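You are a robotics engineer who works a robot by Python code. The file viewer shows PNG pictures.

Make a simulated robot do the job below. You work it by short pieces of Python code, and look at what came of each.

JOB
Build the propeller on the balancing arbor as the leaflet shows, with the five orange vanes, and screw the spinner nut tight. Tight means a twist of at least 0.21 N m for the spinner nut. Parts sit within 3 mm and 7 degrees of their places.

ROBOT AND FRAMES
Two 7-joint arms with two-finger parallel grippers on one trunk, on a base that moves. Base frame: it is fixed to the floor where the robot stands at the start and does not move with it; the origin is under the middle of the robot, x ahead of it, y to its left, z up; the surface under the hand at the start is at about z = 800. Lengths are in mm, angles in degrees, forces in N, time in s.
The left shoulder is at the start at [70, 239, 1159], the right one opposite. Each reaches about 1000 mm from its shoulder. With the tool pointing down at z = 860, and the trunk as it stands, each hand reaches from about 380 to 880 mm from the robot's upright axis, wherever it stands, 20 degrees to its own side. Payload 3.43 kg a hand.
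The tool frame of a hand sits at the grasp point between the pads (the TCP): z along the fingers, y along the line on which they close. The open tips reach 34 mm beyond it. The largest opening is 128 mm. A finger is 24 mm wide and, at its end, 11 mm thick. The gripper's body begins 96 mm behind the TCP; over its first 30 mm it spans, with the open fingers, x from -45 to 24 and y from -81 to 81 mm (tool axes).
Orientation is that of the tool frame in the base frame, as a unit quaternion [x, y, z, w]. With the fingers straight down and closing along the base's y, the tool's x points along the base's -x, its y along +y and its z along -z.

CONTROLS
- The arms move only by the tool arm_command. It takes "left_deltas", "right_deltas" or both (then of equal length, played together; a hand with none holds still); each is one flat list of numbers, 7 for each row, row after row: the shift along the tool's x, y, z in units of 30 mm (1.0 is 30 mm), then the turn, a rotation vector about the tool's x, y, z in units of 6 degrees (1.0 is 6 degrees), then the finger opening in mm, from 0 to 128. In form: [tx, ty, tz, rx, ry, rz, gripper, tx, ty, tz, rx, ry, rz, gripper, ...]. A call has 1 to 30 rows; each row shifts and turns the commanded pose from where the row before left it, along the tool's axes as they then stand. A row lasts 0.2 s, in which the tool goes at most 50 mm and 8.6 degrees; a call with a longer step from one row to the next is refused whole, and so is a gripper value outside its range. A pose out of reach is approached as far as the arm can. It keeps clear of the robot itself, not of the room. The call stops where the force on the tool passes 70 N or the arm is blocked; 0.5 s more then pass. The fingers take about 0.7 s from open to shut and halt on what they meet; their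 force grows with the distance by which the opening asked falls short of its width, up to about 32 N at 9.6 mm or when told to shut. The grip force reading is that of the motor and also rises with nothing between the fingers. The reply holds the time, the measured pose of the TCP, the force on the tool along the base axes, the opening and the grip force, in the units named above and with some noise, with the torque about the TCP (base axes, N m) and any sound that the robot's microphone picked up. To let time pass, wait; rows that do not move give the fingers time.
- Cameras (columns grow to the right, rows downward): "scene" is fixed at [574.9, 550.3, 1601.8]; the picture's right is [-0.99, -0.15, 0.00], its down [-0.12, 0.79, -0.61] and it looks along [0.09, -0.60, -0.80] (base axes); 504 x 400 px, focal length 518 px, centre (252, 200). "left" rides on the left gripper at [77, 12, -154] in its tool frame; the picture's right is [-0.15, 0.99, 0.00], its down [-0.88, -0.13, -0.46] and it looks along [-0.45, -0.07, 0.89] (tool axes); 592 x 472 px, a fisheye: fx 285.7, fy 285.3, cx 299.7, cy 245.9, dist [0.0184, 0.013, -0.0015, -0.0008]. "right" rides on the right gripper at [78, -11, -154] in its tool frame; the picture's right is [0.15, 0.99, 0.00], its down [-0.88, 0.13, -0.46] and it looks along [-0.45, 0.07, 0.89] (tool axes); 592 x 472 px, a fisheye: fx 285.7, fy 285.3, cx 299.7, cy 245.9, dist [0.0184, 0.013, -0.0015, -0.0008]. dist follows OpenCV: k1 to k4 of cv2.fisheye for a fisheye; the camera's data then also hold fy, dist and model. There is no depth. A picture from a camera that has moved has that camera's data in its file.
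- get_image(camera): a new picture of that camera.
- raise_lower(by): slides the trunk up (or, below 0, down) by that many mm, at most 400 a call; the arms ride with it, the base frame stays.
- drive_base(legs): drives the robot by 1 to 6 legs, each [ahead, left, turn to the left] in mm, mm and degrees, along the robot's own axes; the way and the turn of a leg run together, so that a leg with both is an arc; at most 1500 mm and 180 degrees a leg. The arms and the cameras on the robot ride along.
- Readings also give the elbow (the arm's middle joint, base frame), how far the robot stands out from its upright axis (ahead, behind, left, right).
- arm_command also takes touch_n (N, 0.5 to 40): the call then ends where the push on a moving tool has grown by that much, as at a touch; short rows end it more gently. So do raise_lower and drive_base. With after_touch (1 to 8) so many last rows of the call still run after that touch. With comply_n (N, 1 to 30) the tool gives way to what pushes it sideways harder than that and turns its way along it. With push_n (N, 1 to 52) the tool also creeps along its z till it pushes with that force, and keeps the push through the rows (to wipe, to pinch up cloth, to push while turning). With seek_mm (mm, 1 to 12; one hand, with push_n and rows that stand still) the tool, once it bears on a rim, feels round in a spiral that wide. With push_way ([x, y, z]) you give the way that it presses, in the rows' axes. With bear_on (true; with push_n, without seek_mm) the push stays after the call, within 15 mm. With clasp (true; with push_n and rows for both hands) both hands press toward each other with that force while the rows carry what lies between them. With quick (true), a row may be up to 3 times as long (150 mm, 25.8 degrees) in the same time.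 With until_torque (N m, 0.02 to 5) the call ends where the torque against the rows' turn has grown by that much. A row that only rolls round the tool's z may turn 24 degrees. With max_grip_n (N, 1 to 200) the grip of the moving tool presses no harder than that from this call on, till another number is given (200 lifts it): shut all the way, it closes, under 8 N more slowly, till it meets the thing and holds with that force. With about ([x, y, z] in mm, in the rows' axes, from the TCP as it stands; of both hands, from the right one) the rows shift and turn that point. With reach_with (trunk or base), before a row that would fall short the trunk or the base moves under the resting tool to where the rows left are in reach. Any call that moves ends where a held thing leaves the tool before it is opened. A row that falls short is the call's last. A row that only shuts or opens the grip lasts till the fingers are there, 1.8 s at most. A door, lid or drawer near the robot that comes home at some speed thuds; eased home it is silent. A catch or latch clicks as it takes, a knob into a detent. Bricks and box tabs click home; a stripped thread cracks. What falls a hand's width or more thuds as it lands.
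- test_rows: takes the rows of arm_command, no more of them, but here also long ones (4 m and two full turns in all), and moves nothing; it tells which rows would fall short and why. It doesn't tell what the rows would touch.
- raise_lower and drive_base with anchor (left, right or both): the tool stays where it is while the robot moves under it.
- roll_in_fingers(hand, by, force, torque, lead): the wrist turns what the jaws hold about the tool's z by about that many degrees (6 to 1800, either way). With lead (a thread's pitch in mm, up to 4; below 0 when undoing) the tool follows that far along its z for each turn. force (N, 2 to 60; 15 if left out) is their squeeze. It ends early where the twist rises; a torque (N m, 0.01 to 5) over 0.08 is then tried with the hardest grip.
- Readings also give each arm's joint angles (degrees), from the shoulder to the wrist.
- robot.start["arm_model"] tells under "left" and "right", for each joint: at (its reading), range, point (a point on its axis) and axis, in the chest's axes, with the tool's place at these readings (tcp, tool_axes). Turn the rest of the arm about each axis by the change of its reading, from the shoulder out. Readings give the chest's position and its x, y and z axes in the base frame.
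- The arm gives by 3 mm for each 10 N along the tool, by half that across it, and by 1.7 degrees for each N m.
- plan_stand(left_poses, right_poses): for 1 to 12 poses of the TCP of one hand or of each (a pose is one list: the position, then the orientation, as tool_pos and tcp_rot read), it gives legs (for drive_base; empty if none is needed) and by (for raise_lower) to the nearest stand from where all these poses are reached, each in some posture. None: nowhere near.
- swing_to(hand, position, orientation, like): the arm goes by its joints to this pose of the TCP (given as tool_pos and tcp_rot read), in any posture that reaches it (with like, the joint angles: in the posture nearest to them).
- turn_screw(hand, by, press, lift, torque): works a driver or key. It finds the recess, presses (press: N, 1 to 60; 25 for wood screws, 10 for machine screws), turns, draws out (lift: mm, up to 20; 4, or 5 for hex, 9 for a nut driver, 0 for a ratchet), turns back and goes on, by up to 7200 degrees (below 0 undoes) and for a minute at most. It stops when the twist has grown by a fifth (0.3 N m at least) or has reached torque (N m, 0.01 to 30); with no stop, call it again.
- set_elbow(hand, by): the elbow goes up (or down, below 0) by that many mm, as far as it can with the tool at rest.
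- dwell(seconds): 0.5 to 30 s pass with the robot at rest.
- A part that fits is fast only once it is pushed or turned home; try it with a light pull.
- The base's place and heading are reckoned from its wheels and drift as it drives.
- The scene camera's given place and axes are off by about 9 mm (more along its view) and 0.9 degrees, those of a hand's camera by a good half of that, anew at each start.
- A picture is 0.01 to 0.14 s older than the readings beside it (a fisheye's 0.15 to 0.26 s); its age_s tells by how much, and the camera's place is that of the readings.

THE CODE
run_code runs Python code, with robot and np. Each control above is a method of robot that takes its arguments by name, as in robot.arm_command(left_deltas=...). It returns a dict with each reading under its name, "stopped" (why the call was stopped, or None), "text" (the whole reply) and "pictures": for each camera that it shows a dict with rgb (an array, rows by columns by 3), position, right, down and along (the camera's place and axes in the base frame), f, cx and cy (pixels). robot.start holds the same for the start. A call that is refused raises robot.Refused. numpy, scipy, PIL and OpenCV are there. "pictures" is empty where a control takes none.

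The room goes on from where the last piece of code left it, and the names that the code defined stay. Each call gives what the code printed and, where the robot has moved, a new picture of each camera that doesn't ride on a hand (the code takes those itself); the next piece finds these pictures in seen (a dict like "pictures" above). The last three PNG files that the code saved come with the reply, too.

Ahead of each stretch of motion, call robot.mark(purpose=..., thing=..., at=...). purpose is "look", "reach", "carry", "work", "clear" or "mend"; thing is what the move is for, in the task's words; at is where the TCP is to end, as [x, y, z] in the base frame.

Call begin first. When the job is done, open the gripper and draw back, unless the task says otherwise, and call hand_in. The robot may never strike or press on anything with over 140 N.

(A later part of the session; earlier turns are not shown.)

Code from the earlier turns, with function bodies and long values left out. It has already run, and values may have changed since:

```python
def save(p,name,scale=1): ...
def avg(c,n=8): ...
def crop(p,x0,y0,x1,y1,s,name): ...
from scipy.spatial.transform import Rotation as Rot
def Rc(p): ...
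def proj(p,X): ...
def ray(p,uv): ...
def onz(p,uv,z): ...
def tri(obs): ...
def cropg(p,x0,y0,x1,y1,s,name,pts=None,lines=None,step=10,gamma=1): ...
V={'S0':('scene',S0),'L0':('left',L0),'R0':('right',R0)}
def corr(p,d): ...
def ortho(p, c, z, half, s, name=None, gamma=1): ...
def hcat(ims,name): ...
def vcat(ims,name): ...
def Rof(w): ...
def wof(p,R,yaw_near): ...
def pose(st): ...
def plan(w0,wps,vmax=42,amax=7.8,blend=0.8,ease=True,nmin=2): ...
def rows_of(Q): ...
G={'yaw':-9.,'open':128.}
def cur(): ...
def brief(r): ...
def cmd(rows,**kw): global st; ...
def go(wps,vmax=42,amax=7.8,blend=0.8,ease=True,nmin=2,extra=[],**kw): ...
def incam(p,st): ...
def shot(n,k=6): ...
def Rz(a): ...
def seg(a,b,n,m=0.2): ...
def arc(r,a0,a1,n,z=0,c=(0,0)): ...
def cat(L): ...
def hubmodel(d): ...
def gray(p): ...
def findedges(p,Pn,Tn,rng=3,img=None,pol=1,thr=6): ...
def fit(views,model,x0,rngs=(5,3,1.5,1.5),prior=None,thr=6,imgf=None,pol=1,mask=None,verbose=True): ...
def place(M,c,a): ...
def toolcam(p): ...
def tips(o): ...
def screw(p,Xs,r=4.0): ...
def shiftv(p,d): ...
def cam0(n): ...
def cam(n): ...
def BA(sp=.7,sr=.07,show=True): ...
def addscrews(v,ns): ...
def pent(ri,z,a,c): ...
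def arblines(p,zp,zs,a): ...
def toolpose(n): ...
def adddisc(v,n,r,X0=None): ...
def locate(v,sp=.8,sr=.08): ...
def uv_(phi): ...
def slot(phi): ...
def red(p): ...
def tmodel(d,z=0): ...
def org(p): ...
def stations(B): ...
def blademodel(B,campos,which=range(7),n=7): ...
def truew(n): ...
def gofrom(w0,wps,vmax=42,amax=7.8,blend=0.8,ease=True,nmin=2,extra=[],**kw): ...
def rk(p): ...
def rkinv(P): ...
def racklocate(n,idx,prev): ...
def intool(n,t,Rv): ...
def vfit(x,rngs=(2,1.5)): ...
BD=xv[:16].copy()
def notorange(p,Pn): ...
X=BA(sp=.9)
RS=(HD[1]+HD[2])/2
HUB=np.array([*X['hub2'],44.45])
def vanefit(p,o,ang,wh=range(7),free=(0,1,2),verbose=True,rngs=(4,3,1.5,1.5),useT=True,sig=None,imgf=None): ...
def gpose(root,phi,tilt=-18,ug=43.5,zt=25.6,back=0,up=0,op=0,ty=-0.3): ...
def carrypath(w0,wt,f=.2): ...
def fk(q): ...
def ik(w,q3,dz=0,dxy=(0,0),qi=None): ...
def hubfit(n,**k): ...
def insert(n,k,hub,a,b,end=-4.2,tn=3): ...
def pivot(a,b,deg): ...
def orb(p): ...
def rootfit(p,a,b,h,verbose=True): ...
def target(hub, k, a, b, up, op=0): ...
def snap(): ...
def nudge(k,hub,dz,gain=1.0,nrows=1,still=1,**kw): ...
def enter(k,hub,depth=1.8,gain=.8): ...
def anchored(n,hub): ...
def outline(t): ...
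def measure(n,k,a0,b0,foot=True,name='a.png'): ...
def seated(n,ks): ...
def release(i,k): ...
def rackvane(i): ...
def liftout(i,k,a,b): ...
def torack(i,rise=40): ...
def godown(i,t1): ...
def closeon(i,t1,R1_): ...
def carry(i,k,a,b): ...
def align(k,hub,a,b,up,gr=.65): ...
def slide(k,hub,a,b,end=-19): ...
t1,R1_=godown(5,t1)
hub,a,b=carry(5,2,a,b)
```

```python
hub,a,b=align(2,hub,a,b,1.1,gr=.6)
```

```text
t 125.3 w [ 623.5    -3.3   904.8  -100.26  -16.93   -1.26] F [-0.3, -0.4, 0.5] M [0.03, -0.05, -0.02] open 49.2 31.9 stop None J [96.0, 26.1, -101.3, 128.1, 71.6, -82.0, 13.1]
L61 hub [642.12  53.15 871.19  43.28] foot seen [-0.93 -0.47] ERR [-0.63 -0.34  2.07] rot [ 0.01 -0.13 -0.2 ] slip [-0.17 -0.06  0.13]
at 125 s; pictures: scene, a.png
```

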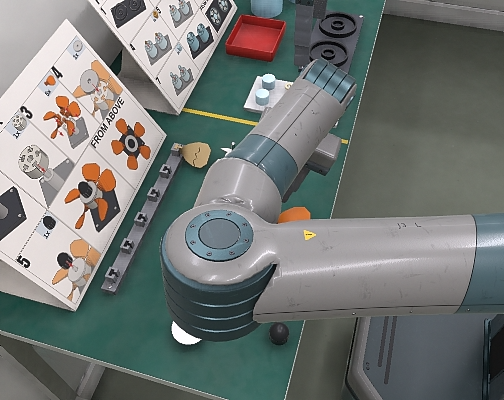

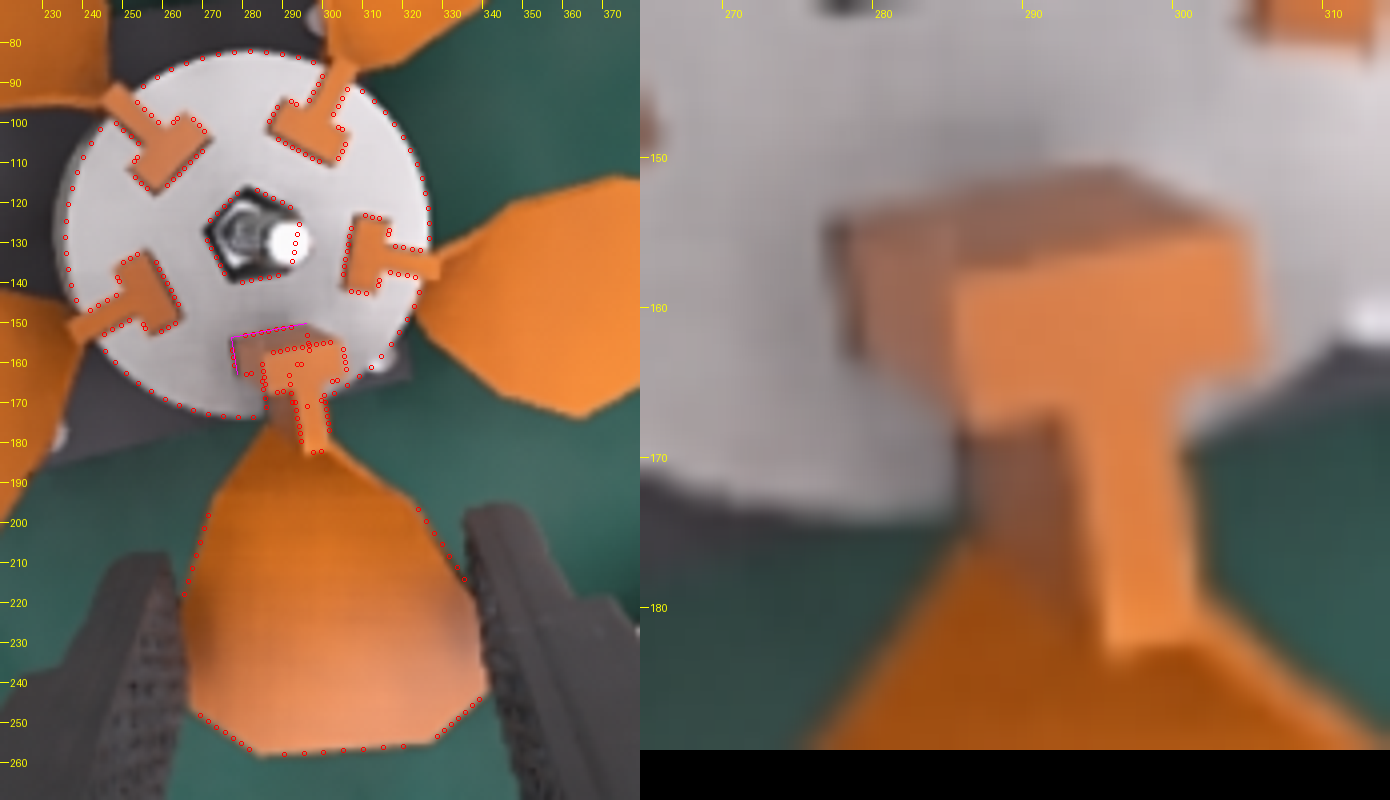

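```python
nudge(2,hub,0.8-G['err'][2],gain=.9)
hub,a,b=measure(snap(),2,a,b,foot=False,name='b.png')
if np.abs(G['err'][:2]).max()<.42:
    enter(2,hub,depth=2.6,gain=.7)
    hub,a,b=measure(snap(),2,a,b,foot=False)
```

```text
t 125.8 w [ 624.4    -5.    902.5  -100.26  -16.77   -1.27] F [-1.2, -0.1, -0.2] M [-0.01, 0.01, -0.04] open 49.2 32.2 stop None J [95.8, 26.1, -101.3, 127.8, 71.6, -81.9, 12.9]
L62 hub [641.76  54.86 871.86  42.93] foot seen [-0.94 -0.45] ERR [-0.3  -0.06  0.73] rot [ 0.16 -0.07  0.03] slip [ 0.19  0.07 -0.12]
t 126.7 w [ 624.2    -5.    901.4  -100.26  -16.77   -1.27] F [-0.1, 0.4, -0.2] M [-0.03, 0.04, 0.01] open 49.2 31.7 stop None J [95.5, 25.9, -101.5, 127.7, 71.2, -81.9, 13.1]
L63 hub [643.    54.36 871.39  44.15] foot seen [-0.88 -0.36] ERR [ 0.36 -0.01 -2.9 ] rot [ 0.28 -0.11 -1.21] slip [ 0.05 -0.03 -0.05]
at 127 s; pictures: scene, b.png, a.png
```

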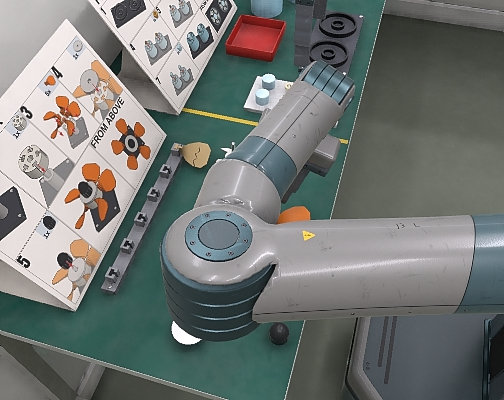

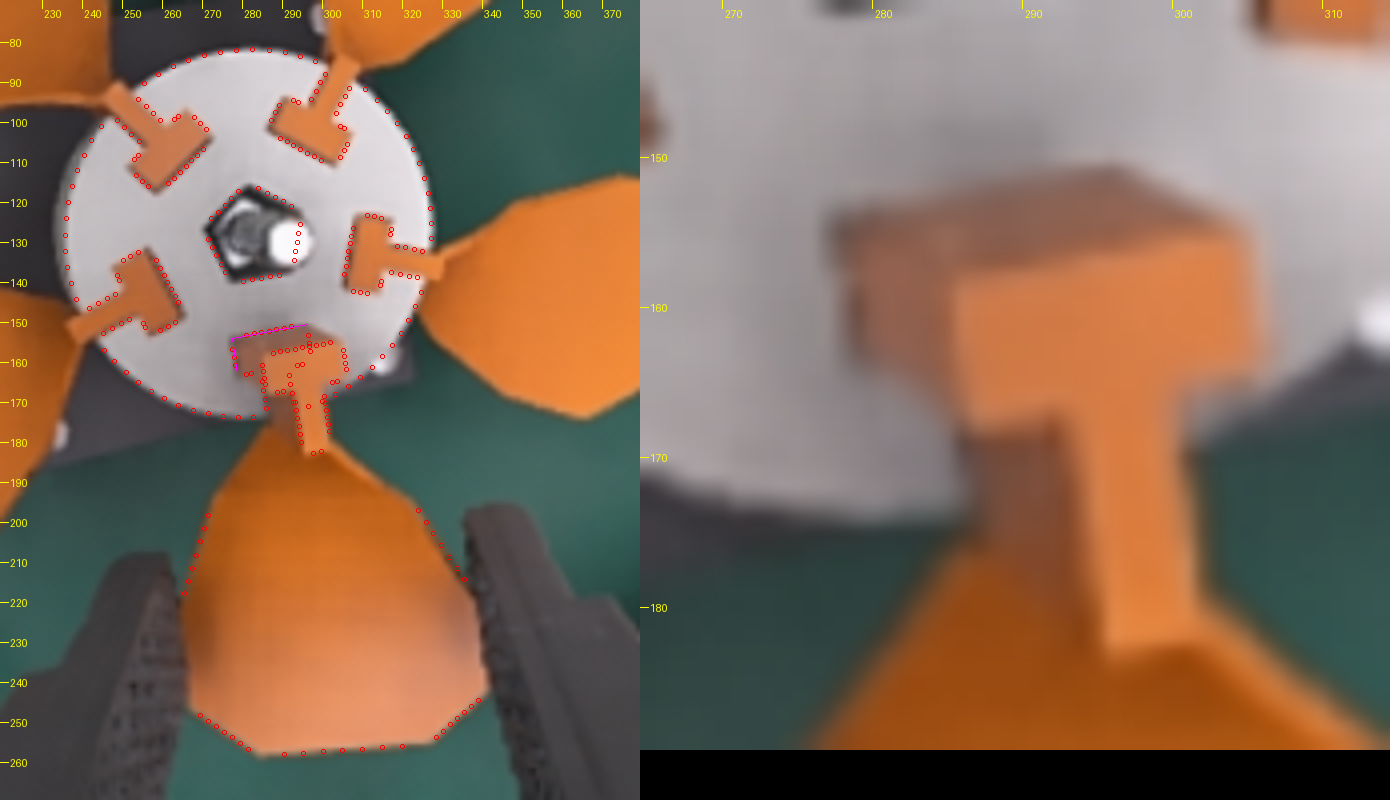

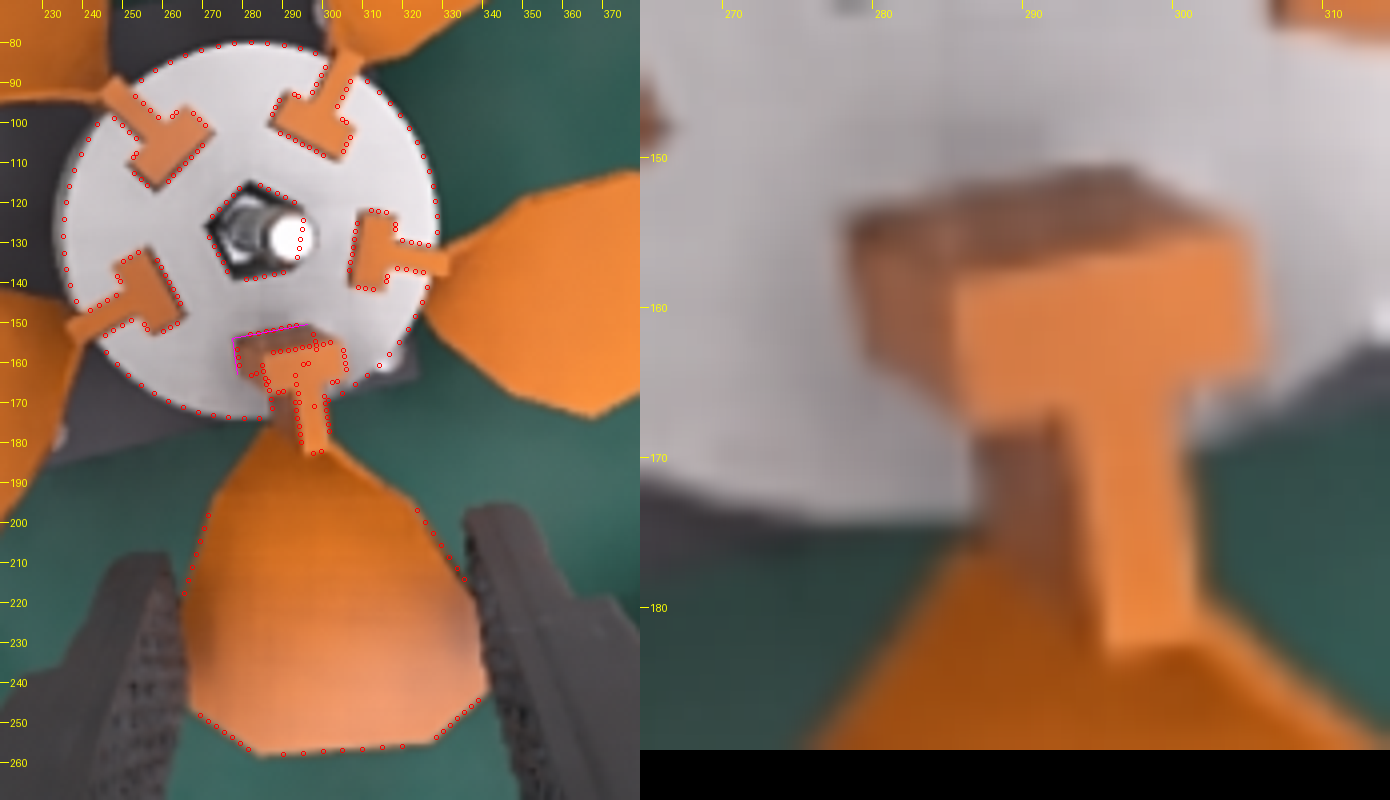

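```python
nudge(2,hub,-3,gain=.4,nrows=2,still=0)
hub,a,b=measure(snap(),2,a,b,foot=False,name='b.png')
if np.linalg.norm(G['slip'])<.7:
    r=nudge(2,hub,-13-G['err'][2],gain=.6,nrows=3,still=0,touch_n=3.5)
    hub,a,b=measure(snap(),2,a,b,foot=False)
    if not r['stopped'] and np.linalg.norm(G['slip'])<1.2:
        r=nudge(2,hub,-19.5-G['err'][2],gain=.5,nrows=3,still=0,touch_n=3.5)
        hub,a,b=measure(snap(),2,a,b,foot=False); seated(G['n'],range(5))
```

```text
t 127.5 w [ 624.1    -5.    897.2  -100.26  -16.77   -1.27] F [-0.1, 1.1, -0.2] M [-0.03, 0.01, 0.01] open 49.2 31.7 stop None J [95.2, 25.9, -101.7, 127.7, 70.7, -81.8, 13.2]
L64 hub [642.23  53.47 871.33  45.13] foot seen [0.21 0.91] ERR [-0.24 -0.92 -5.55] rot [ 0.09 -0.11 -2.1 ] slip [-0.12  0.07  0.13]
t 128.6 w [ 625.1    -5.7   890.1  -100.17  -16.85   -1.36] F [1.4, 1.6, -0.4] M [0.05, -0.03, 0.03] open 49.2 31.5 stop None J [94.5, 25.8, -102.1, 127.4, 69.7, -81.6, 13.3]
L65 hub [641.84  55.34 872.6   45.34] foot seen [-14.97 -32.05] ERR [  0.05  -0.26 -12.98] rot [ 0.38 -0.12 -2.28] slip [ 0.23 -0.09 -0.03]
t 129.6 w [ 626.2    -5.5   883.5  -100.09  -16.86   -1.37] F [1.0, 0.2, 2.1] M [0.05, -0.05, 0.02] open 49.2 31.7 stop None J [93.9, 25.9, -102.5, 127.3, 68.9, -81.4, 13.1]
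L66 hub [642.51  55.01 871.33  46.24] foot seen [-27.34 -50.35] ERR [  0.06   0.04 -18.38] rot [ 0.39  0.33 -3.02] slip [-0.05  0.57  0.13]
slot 0 T offset [ 0.27 -0.26  0.22] view [-0.17  0.26]
slot 1 T offset [ 0.23 -0.08  0.02] view [-0.38  0.03]
slot 2 T offset [ 0.05  0.02 -1.18] view [-0.23 -0.24]
slot 3 T offset [ 0.28 -0.05 -0.22] view [ 0.08 -0.18]
slot 4 T offset [ 0.21 -0.19  0.08] view [0.12 0.13]
at 130 s; pictures: scene, b.png, a.png
```

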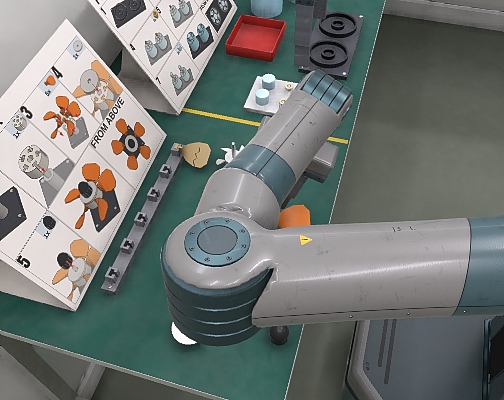

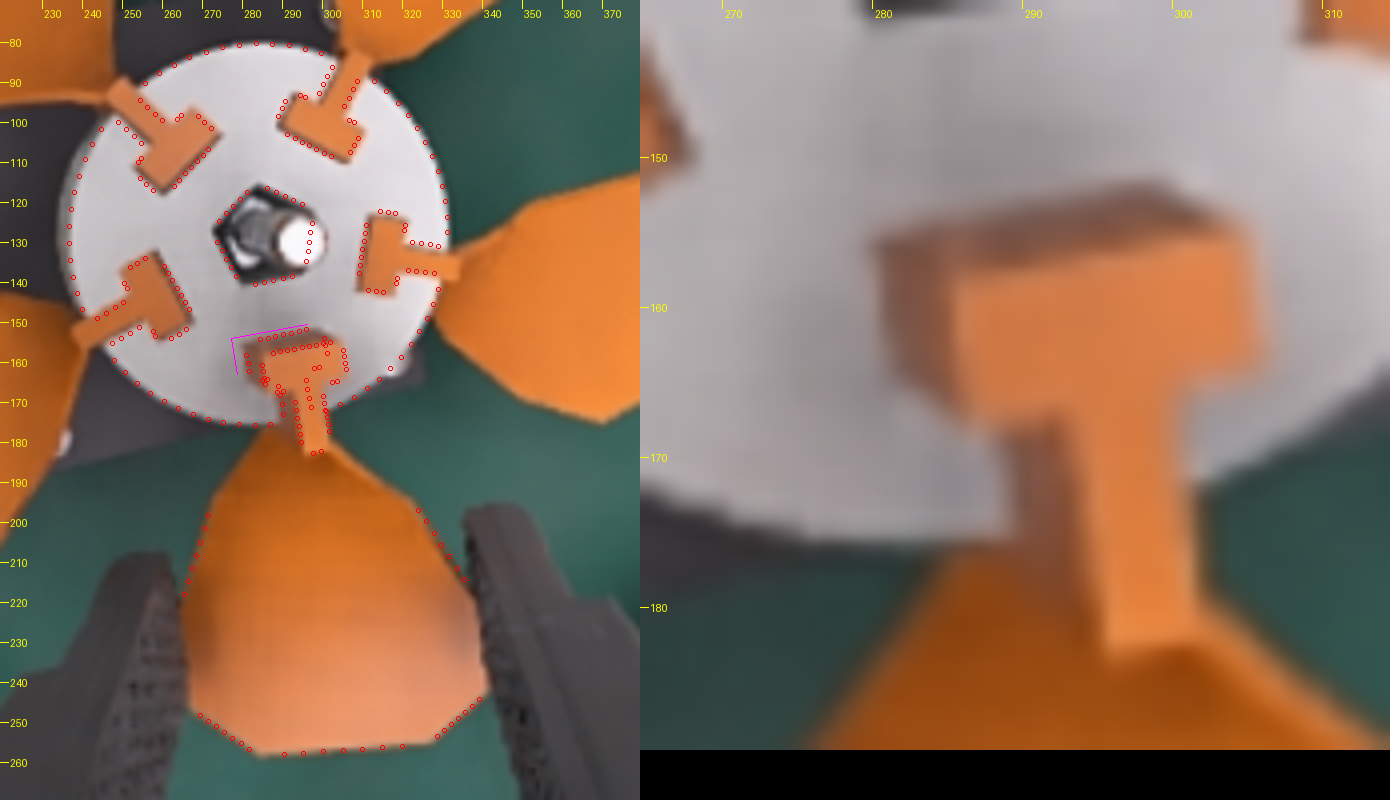

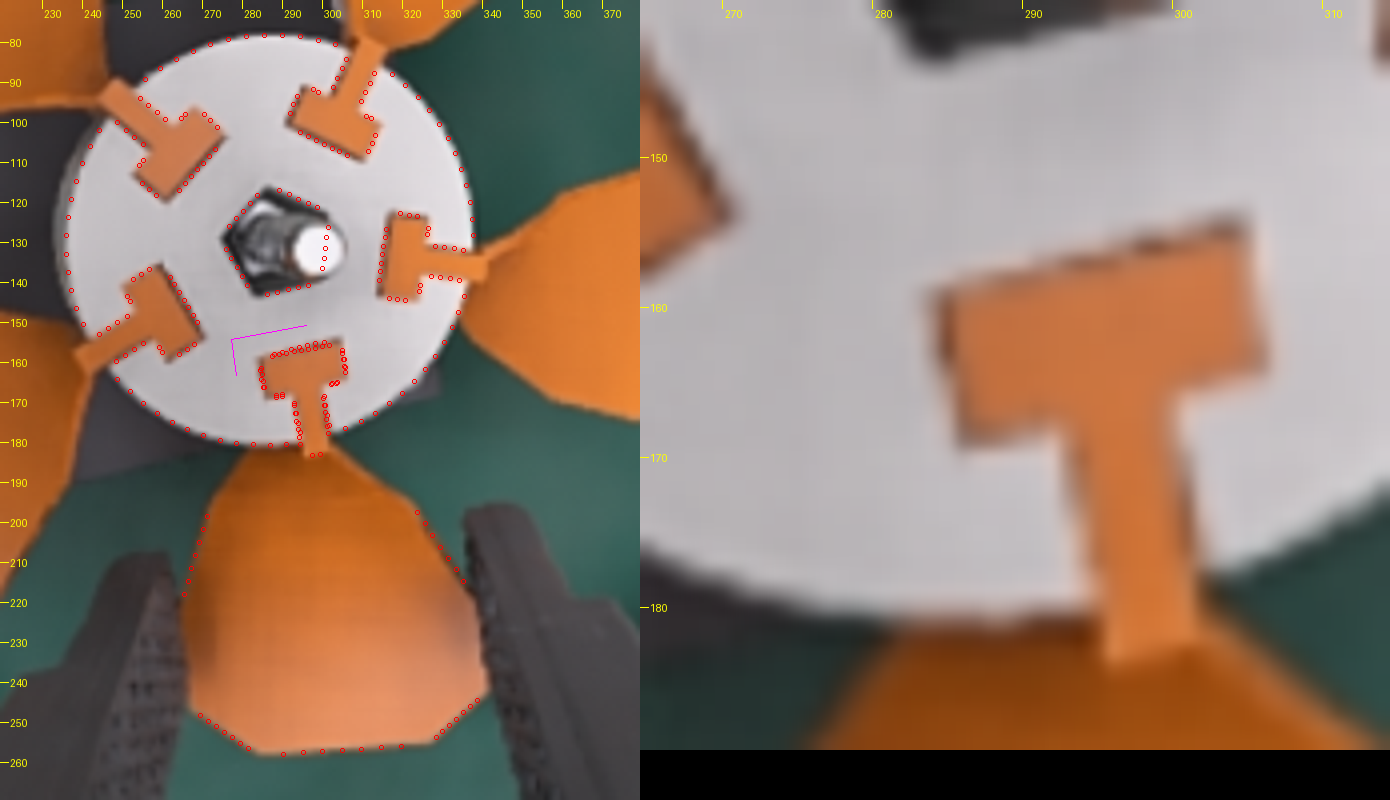

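```python
c=cur(); robot.mark(purpose="clear",thing="fifth orange vane",at=[float(c[0]),float(c[1]),float(c[2]+70)])
r=cmd([[0,0,0,0,0,0,57]]); brief(r); n=snap(); seated(n,range(5)); print(hubfit(n))
def cr(n,P_,h,s,lines=None,gamma=.7):
    uv=proj(cam(n),P_)[0].astype(int); H_,W_=V[n][1]['rgb'].shape[:2]; x0=int(np.clip(uv[0]-h,0,W_-2*h)); y0=int(np.clip(uv[1]-h,0,H_-2*h))
    return cropg(V[n][1],x0,y0,x0+2*h,y0+2*h,s,None,gamma=gamma,lines=None if lines is None else [proj(cam(n),l) for l in lines])
PL=X['plate']; ln=[arc(29.1,0,360,50,PL[2]-d,PL)[0] for d in (0,4)]
NUT=tri([(cam('L0'),(290.6,197.3)),(cam('L4'),(470.5,145.5)),(cam('L11'),(77,208)),(cam('R1'),(560,190))]); print(NUT); NUT=NUT[0]
ln2=[arc(16,0,360,50,z,NUT)[0] for z in (799.5,812)]
vcat([hcat([cr('L5',PL,35,6,ln),cr('L11',PL,42,5,ln),cr('R1',PL,21,10,ln),cr('L4',PL,35,6)],None),hcat([cr('L5',NUT,30,7,ln2,.5),cr('L11',NUT,30,7,ln2,.5),cr('R1',NUT,15,14,ln2,.5),cr('L43',NUT,30,7,None,.5)],None)],'a.png')
cropg(V[n][1],0,0,592,400,2,'b.png',step=50)
```

```text
t 130.3 w [625.9   -4.9  883.9  -99.6  -17.01  -1.27] F [0.8, -0.6, -0.9] M [0.0, -0.03, -0.02] open 57.2 0.0 stop None J [93.8, 25.7, -102.5, 127.1, 68.9, -81.5, 13.7]
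slot 0 T offset [ 0.24 -0.08  0.63] view [-0.18  0.26]
slot 1 T offset [0.23 0.07 0.75] view [-0.39  0.02]
slot 2 T offset [0.24 0.2  0.16] view [-0.22 -0.25]
slot 3 T offset [ 0.27 -0.01  0.24] view [ 0.08 -0.18]
slot 4 T offset [ 0.25 -0.03  0.44] view [0.11 0.14]
fit [642.31  54.57 872.89  46.24] n 65 med 0.081
[642.31  54.57 872.89  46.24]
(array([588.64, 232.85, 809.38]), [array([0.1, 0.5]), array([ 0.2, -0.2]), array([-0.6,  1.8]), array([-0.7,  0.1])])
at 130 s; pictures: scene, a.png, b.png
```

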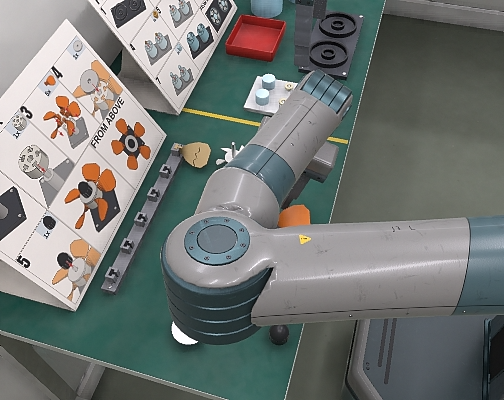

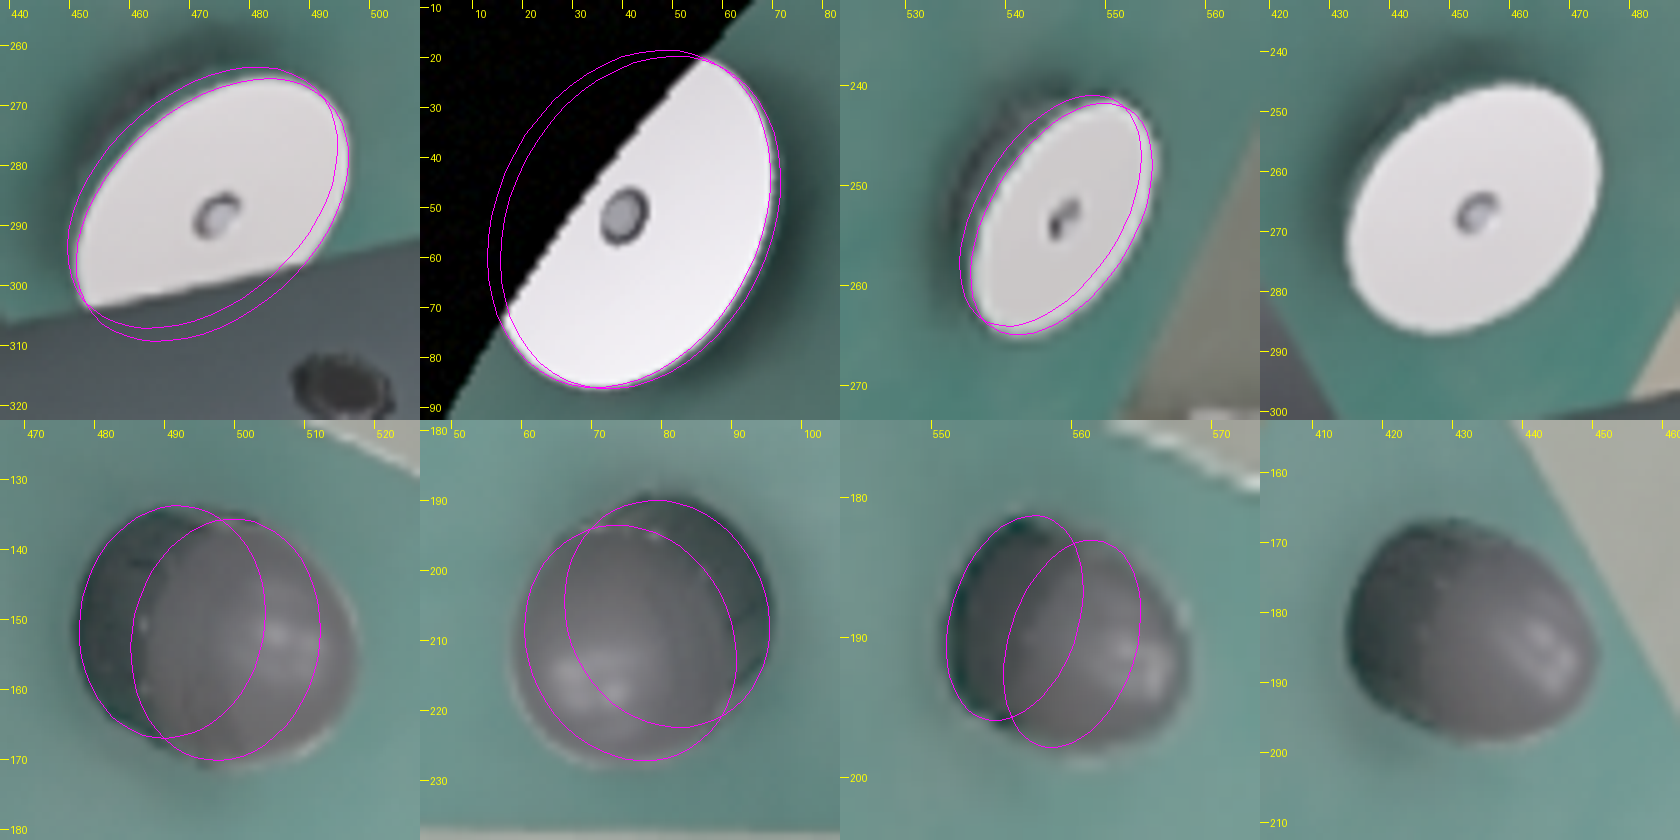

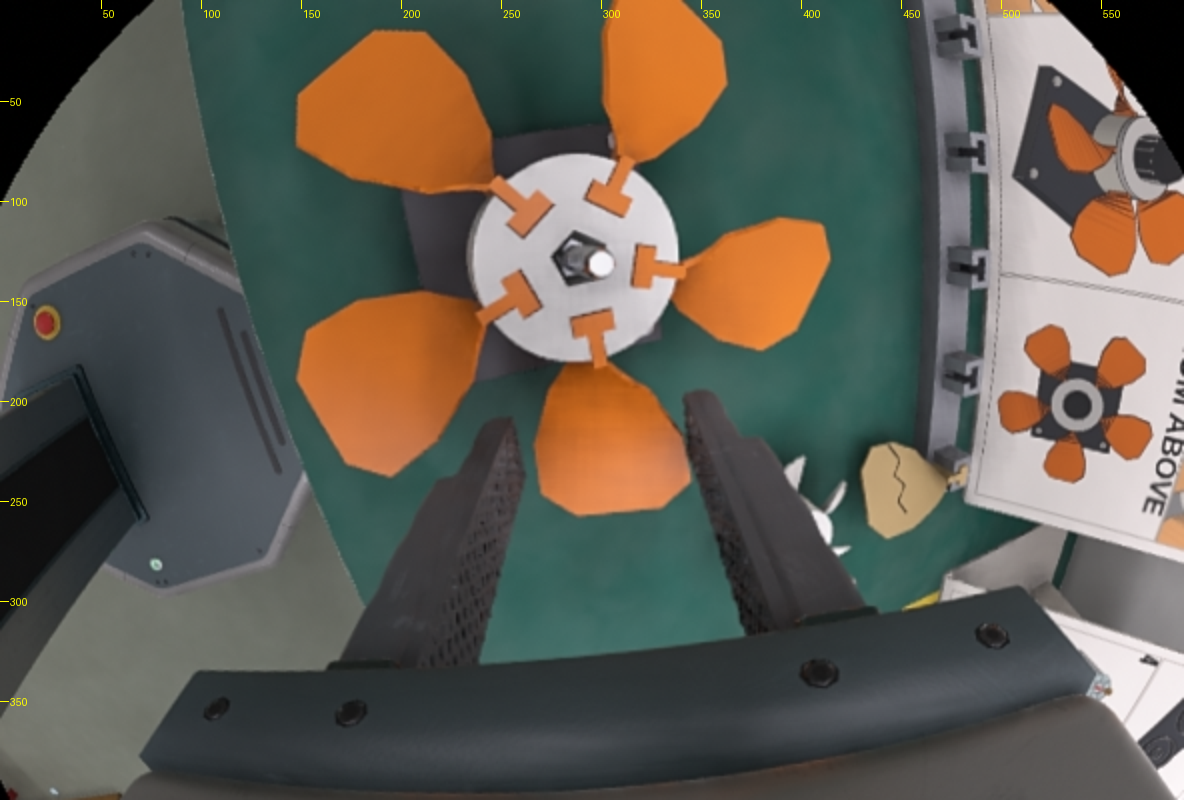

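```python
w0=truew(G['n']); w1=w0.copy(); w1[:3]-=Rof(w0)[:,2]*20; w1[:3]+=uv_(-98)[0]*3; w2=w1+[0,0,58,0,0,0,0]
g=np.array([PL[0]+.5,PL[1],860,-60,0,0,72.]); w3=w2+(g-w2)*.55; w3[2]=w2[2]-8
robot.mark(purpose="reach",thing="clamp plate",at=[733,243,845])
r=gofrom(w0,[w1,w2,w3,g+[0,0,35,0,0,0,0],g],vmax=36,blend=.6)
n=snap(); p=V[n][1]
pf=fit([cam(n)],lambda x:arc(29.05,0,355,72,x[2],x[:2]),PL,rngs=(6,4,2,1.5))
ph=fit([cam(n)],lambda x:arc(x[2],0,345,24,pf[2],x[:2]),[pf[0],pf[1],4.7],pol=-1,rngs=(2,1.5))
print(truew(n))
cropg(p,200,130,400,300,6,'a.png',lines=[proj(cam(n),arc(29.05,0,360,60,pf[2]-d,pf)[0]) for d in (0,4)],gamma=.7)
```

```text
t 134.1 w [733.1  244.   859.2  -60.41  -0.06  -0.1 ] F [-0.6, -1.1, 0.0] M [0.01, -0.04, 0.02] open 72.2 0.0 stop None J [91.7, 54.0, -102.0, 107.3, 87.4, -79.4, 2.0]
fit [733.53 243.87 818.13] n 72 med 0.094
fit [733.49 243.83   5.03] n 24 med 0.074
[733.34 244.62 859.53 -60.46  -0.27  -0.07  72.  ]
at 134 s; pictures: scene, a.png
```

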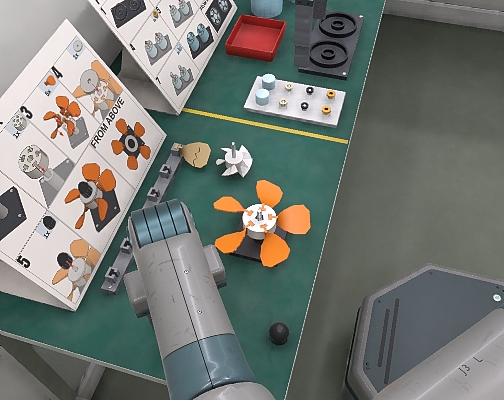

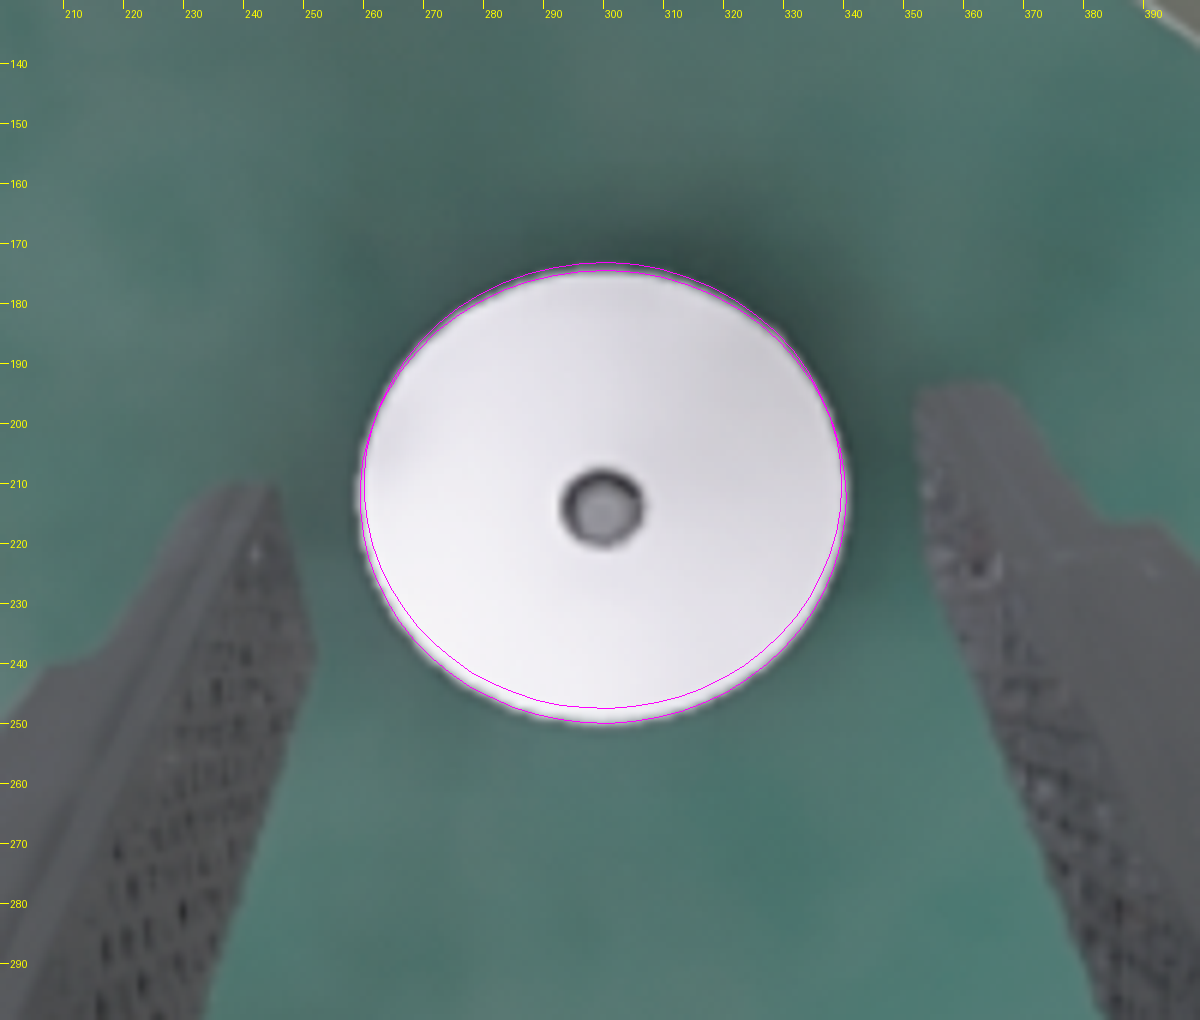

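```python
g=np.array([pf[0],pf[1],846.0,-60.4,0,0,66.]); g[:3]-=Rof(g)[:,1]*.3
r=gofrom(truew(n),[g],vmax=7,extra=[[0,0,0,0,0,0,66]]+[[0]*7]*3); print(r.get('left_mean force'))
n=snap(); p=V[n][1]
def discmodel(x,r=29.05,rh=5.03):
    m=cat([arc(r,-65,65,30),arc(r,115,245,30),tuple(s*t for s,t in zip((1,-1),arc(rh,0,345,24)))])
    R=Rot.from_rotvec(np.radians([x[3],x[4],0])).as_matrix()@np.diag([1.,-1,-1]); return m[0]@R.T+x[:3],m[1]@R.T
pt=fit([toolcam(p)],discmodel,[0,0,28,0,0],rngs=(5,3,1.5,1.5))
print(truew(n))
cropg(p,200,130,400,300,6,'a.png',pts=proj(toolcam(p),discmodel(pt)[0]),gamma=.7)
```

```text
t 136.2 w [733.4  242.5  846.7  -60.26   0.     0.  ] F [-0.7, -0.3, 0.2] M [0.03, 0.0, -0.01] open 56.2 32.3 stop None J [90.4, 53.7, -102.1, 106.8, 86.6, -78.4, 2.3]
[-0.2, -0.12, -0.01]
fit [ 0.52  0.14 28.88  0.82  0.2 ] n 84 med 0.086
[732.15 243.72 845.86 -60.28  -0.09  -0.13   0.  ]
at 136 s; pictures: scene, a.png
```

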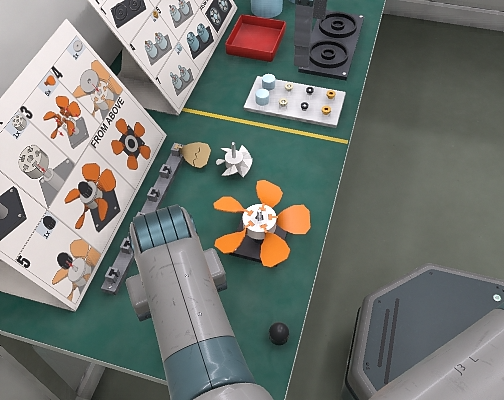

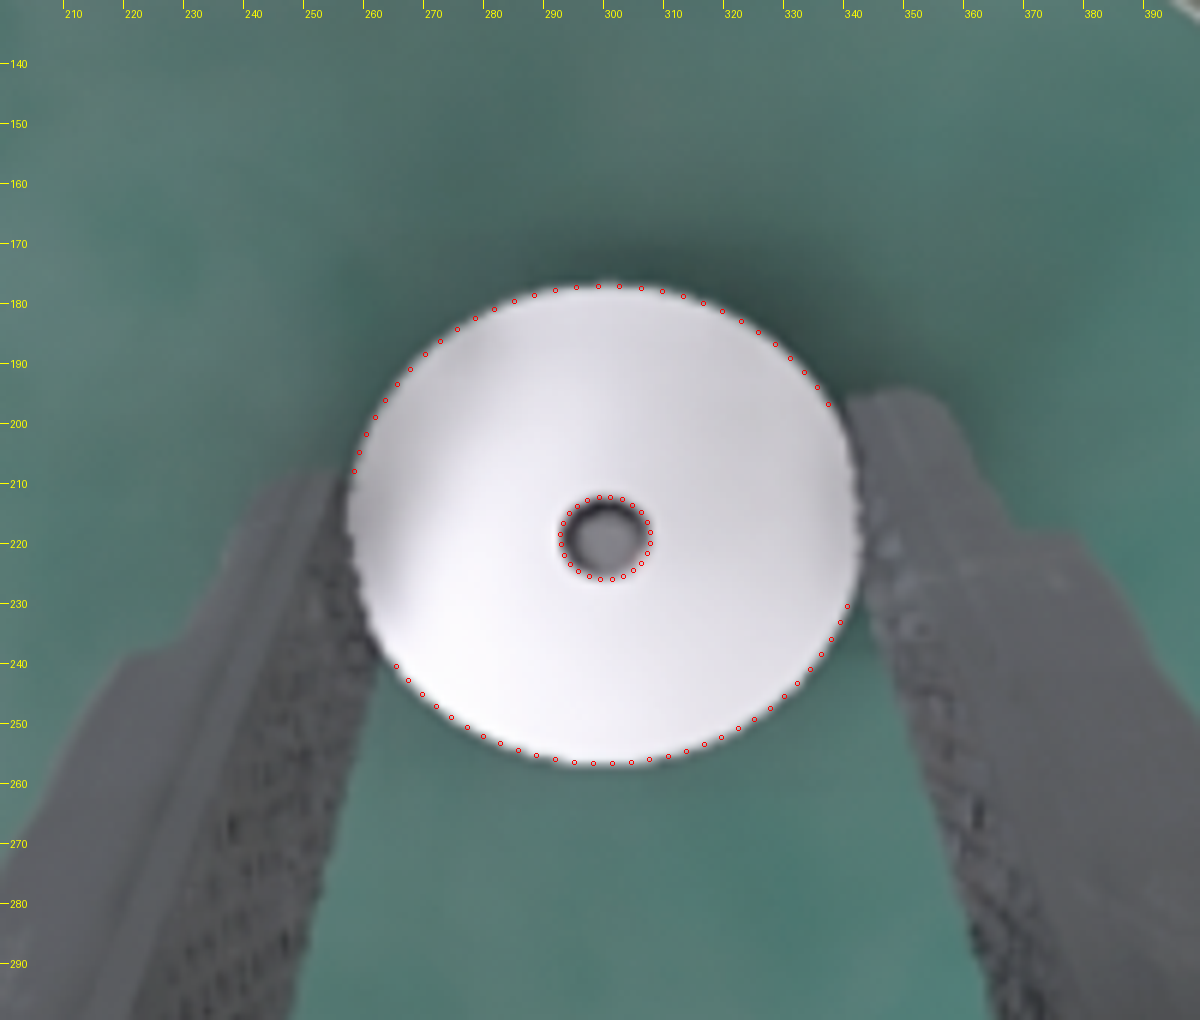

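```python
robot.mark(purpose="carry",thing="clamp plate",at=[642,55,907])
w0=truew(n); wt=np.array([642.2,55.2,900.,-60.3,0,0,0]); wt[:3]-=Rof(wt)@pt[:3]
w1=w0+[0,0,35,0,0,0,0]; m1=w1+(wt-w1)*.4; m1[2]=wt[2]+8
r=gofrom(w0,[w1,m1,wt+[0,0,14,0,0,0,0],wt],vmax=28,blend=.6)
n=snap(); p=V[n][1]
pt=fit([toolcam(p)],discmodel,pt,rngs=(3,1.5,1.5),pol=0)
cropg(p,0,0,592,400,2,'b.png',step=50,pts=proj(cam(n),list(X.values())))
cropg(p,200,130,400,300,6,'a.png',pts=proj(toolcam(p),discmodel(pt)[0]),lines=[proj(cam(n),arc(29,0,360,60,HUB[2],HUB)[0])])
```

```text
t 139.6 w [644.    52.3  930.7  -60.16   0.37   0.18] F [0.1, 0.6, 0.4] M [-0.03, -0.01, -0.01] open 56.2 31.9 stop None J [97.3, 33.4, -97.6, 117.2, 93.9, -84.0, 32.1]
fit [ 0.29  0.08 29.35  0.77 -0.02] n 81 med 0.102
at 140 s; pictures: scene, b.png, a.png
```

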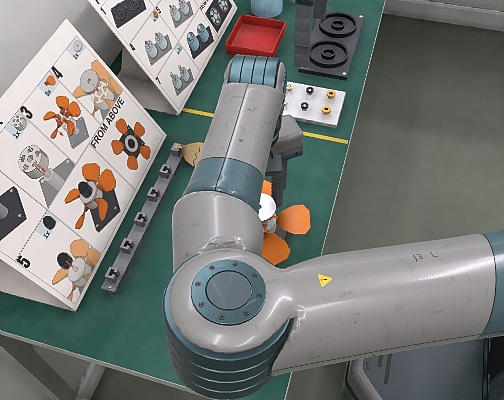

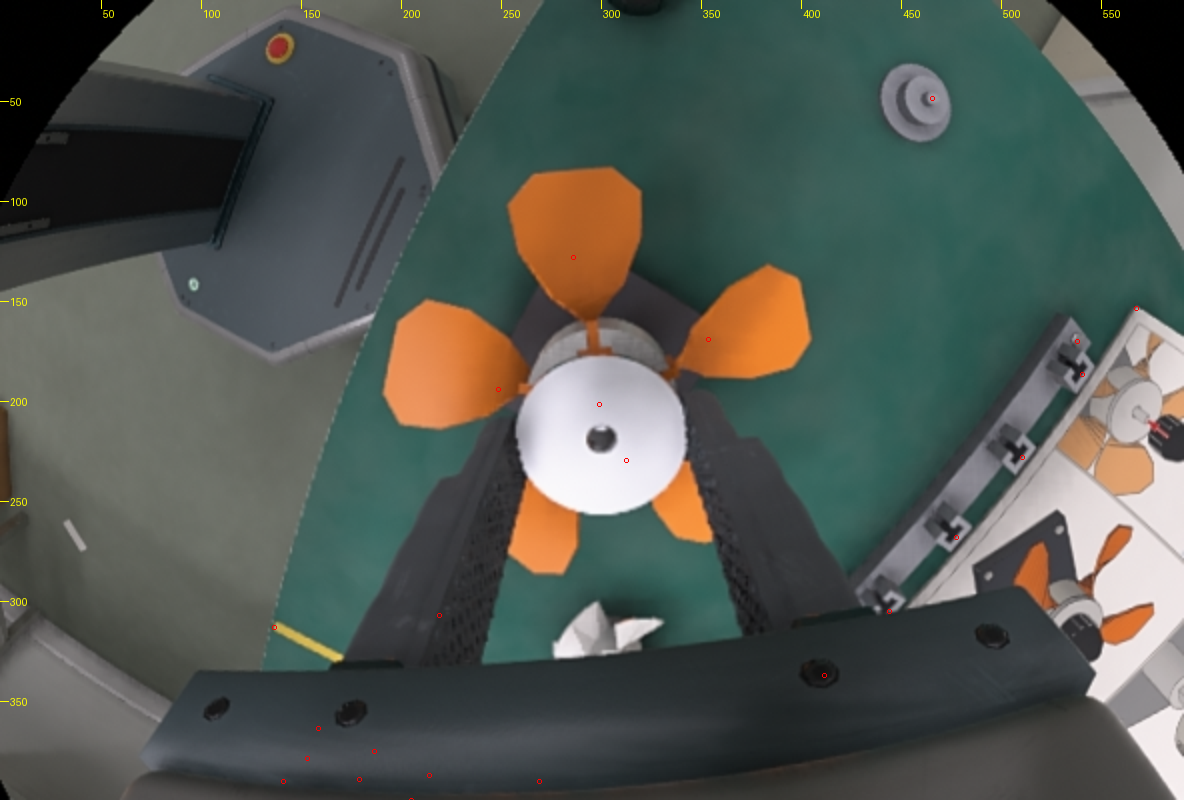

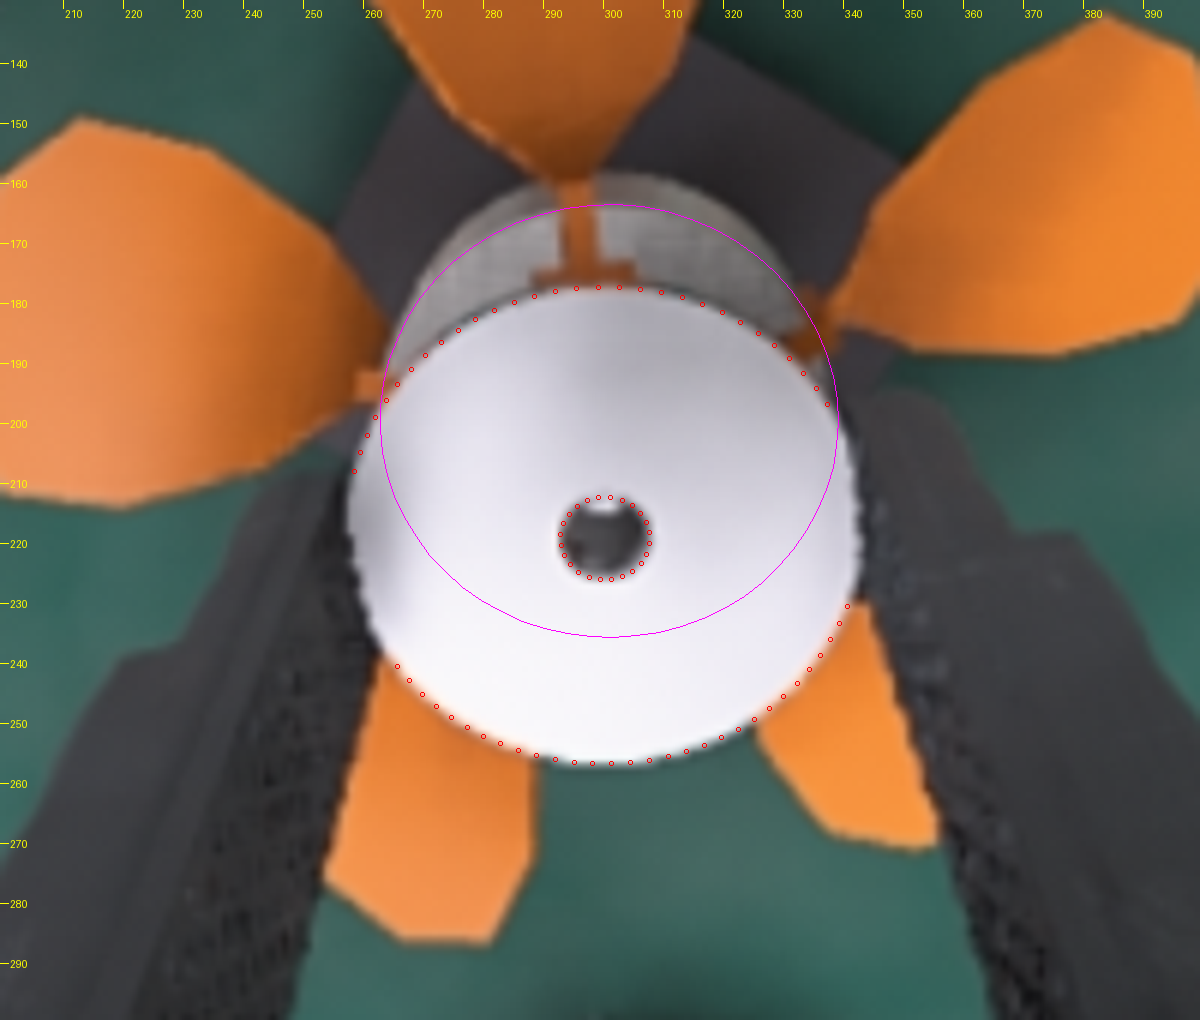

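```python
def rotor(p,x,ks,cal):
    L=[]
    for k,wh in ks:
        phi=x[3]-72*k; o=np.array(x[:3])+Rz(phi)@[RS+cal[0],cal[1],cal[2]]
        L.append(place(blademodel(BD,Rz(46-72*k).T@(p['position']-HUB[:3])-[RS,0,0],wh),o,phi))
    return cat(L)
c67=cam('L67'); h67=hubfit('L67')
ks=[(0,[0,1,5,6]),(1,range(7)),(2,[0,1,2,3,4,6]),(3,range(7)),(4,range(7))]
imf=lambda p:p['f32'][...,0]-.8*p['f32'][...,2]
xr=fit([c67],lambda x:rotor(c67,x[:4],ks,[x[4],0,0]),[*h67,0.5],imgf=imf); CALR=[xr[4],0,0]
sd=fit([c67],lambda x:arc(x[2],0,345,24,h67[2]+19.6,x[:2]),[*h67[:2],3],rngs=(3,2,1.5)); print('stud-hub',sd[:2]-h67[:2],'rotor-hub',xr[:4]-h67)
xr2=fit([c67],lambda x:rotor(c67,[x[0],x[1],h67[2],x[2]],ks,[x[3],0,x[4]]),[*h67[:2],h67[3],.5,-1],imgf=imf)
cn=cam(n); ks2=[(0,range(7)),(3,range(7)),(4,range(7)),(2,[3]),(1,[2])]
x2=fit([cn],lambda x:rotor(cn,x,ks2,CALR),xr[:4],imgf=imf)
hubn=x2-(xr[:4]-h67); stud=hubn[:2]+sd[:2]-h67[:2]
t,R=toolpose(n); pc=t+R@(pt[:3]+[.15,0,-.3]); print('hub',hubn,'stud',stud,'plate',pc)
rim=fit([cn],lambda x:cat([arc(29,60,108,12,hubn[2],x),arc(29,128,180,12,hubn[2],x)]),hubn[:2],rngs=(2,1.5),thr=3)
cropg(p,200,130,400,300,6,'a.png',pts=proj(cn,rotor(cn,x2,ks2,CALR)[0]),lines=[proj(cn,arc(29,0,360,60,hubn[2],hubn)[0]),proj(cn,arc(sd[2],0,360,30,hubn[2]+19.6,stud)[0])])
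```

```text
fit [642.31  54.57 872.89  46.24] n 65 med 0.081
fit [642.85  54.31 870.79  46.4    1.1 ] n 214 med 0.206
fit [642.3  54.5   3. ] n 24 med 0.098
stud-hub [-0.02 -0.07] rotor-hub [ 0.53 -0.25 -2.1   0.17]
fit [642.85  54.31  46.4    1.1   -2.1 ] n 214 med 0.206
fit [642.31  54.82 869.38  46.44] n 158 med 0.187
hub [641.77  55.07 871.48  46.27] stud [641.76  55.  ] plate [643.61  52.42 899.29]
fit [642.02  55.38] n 19 med 0.159
at 140 s; pictures: a.png
```

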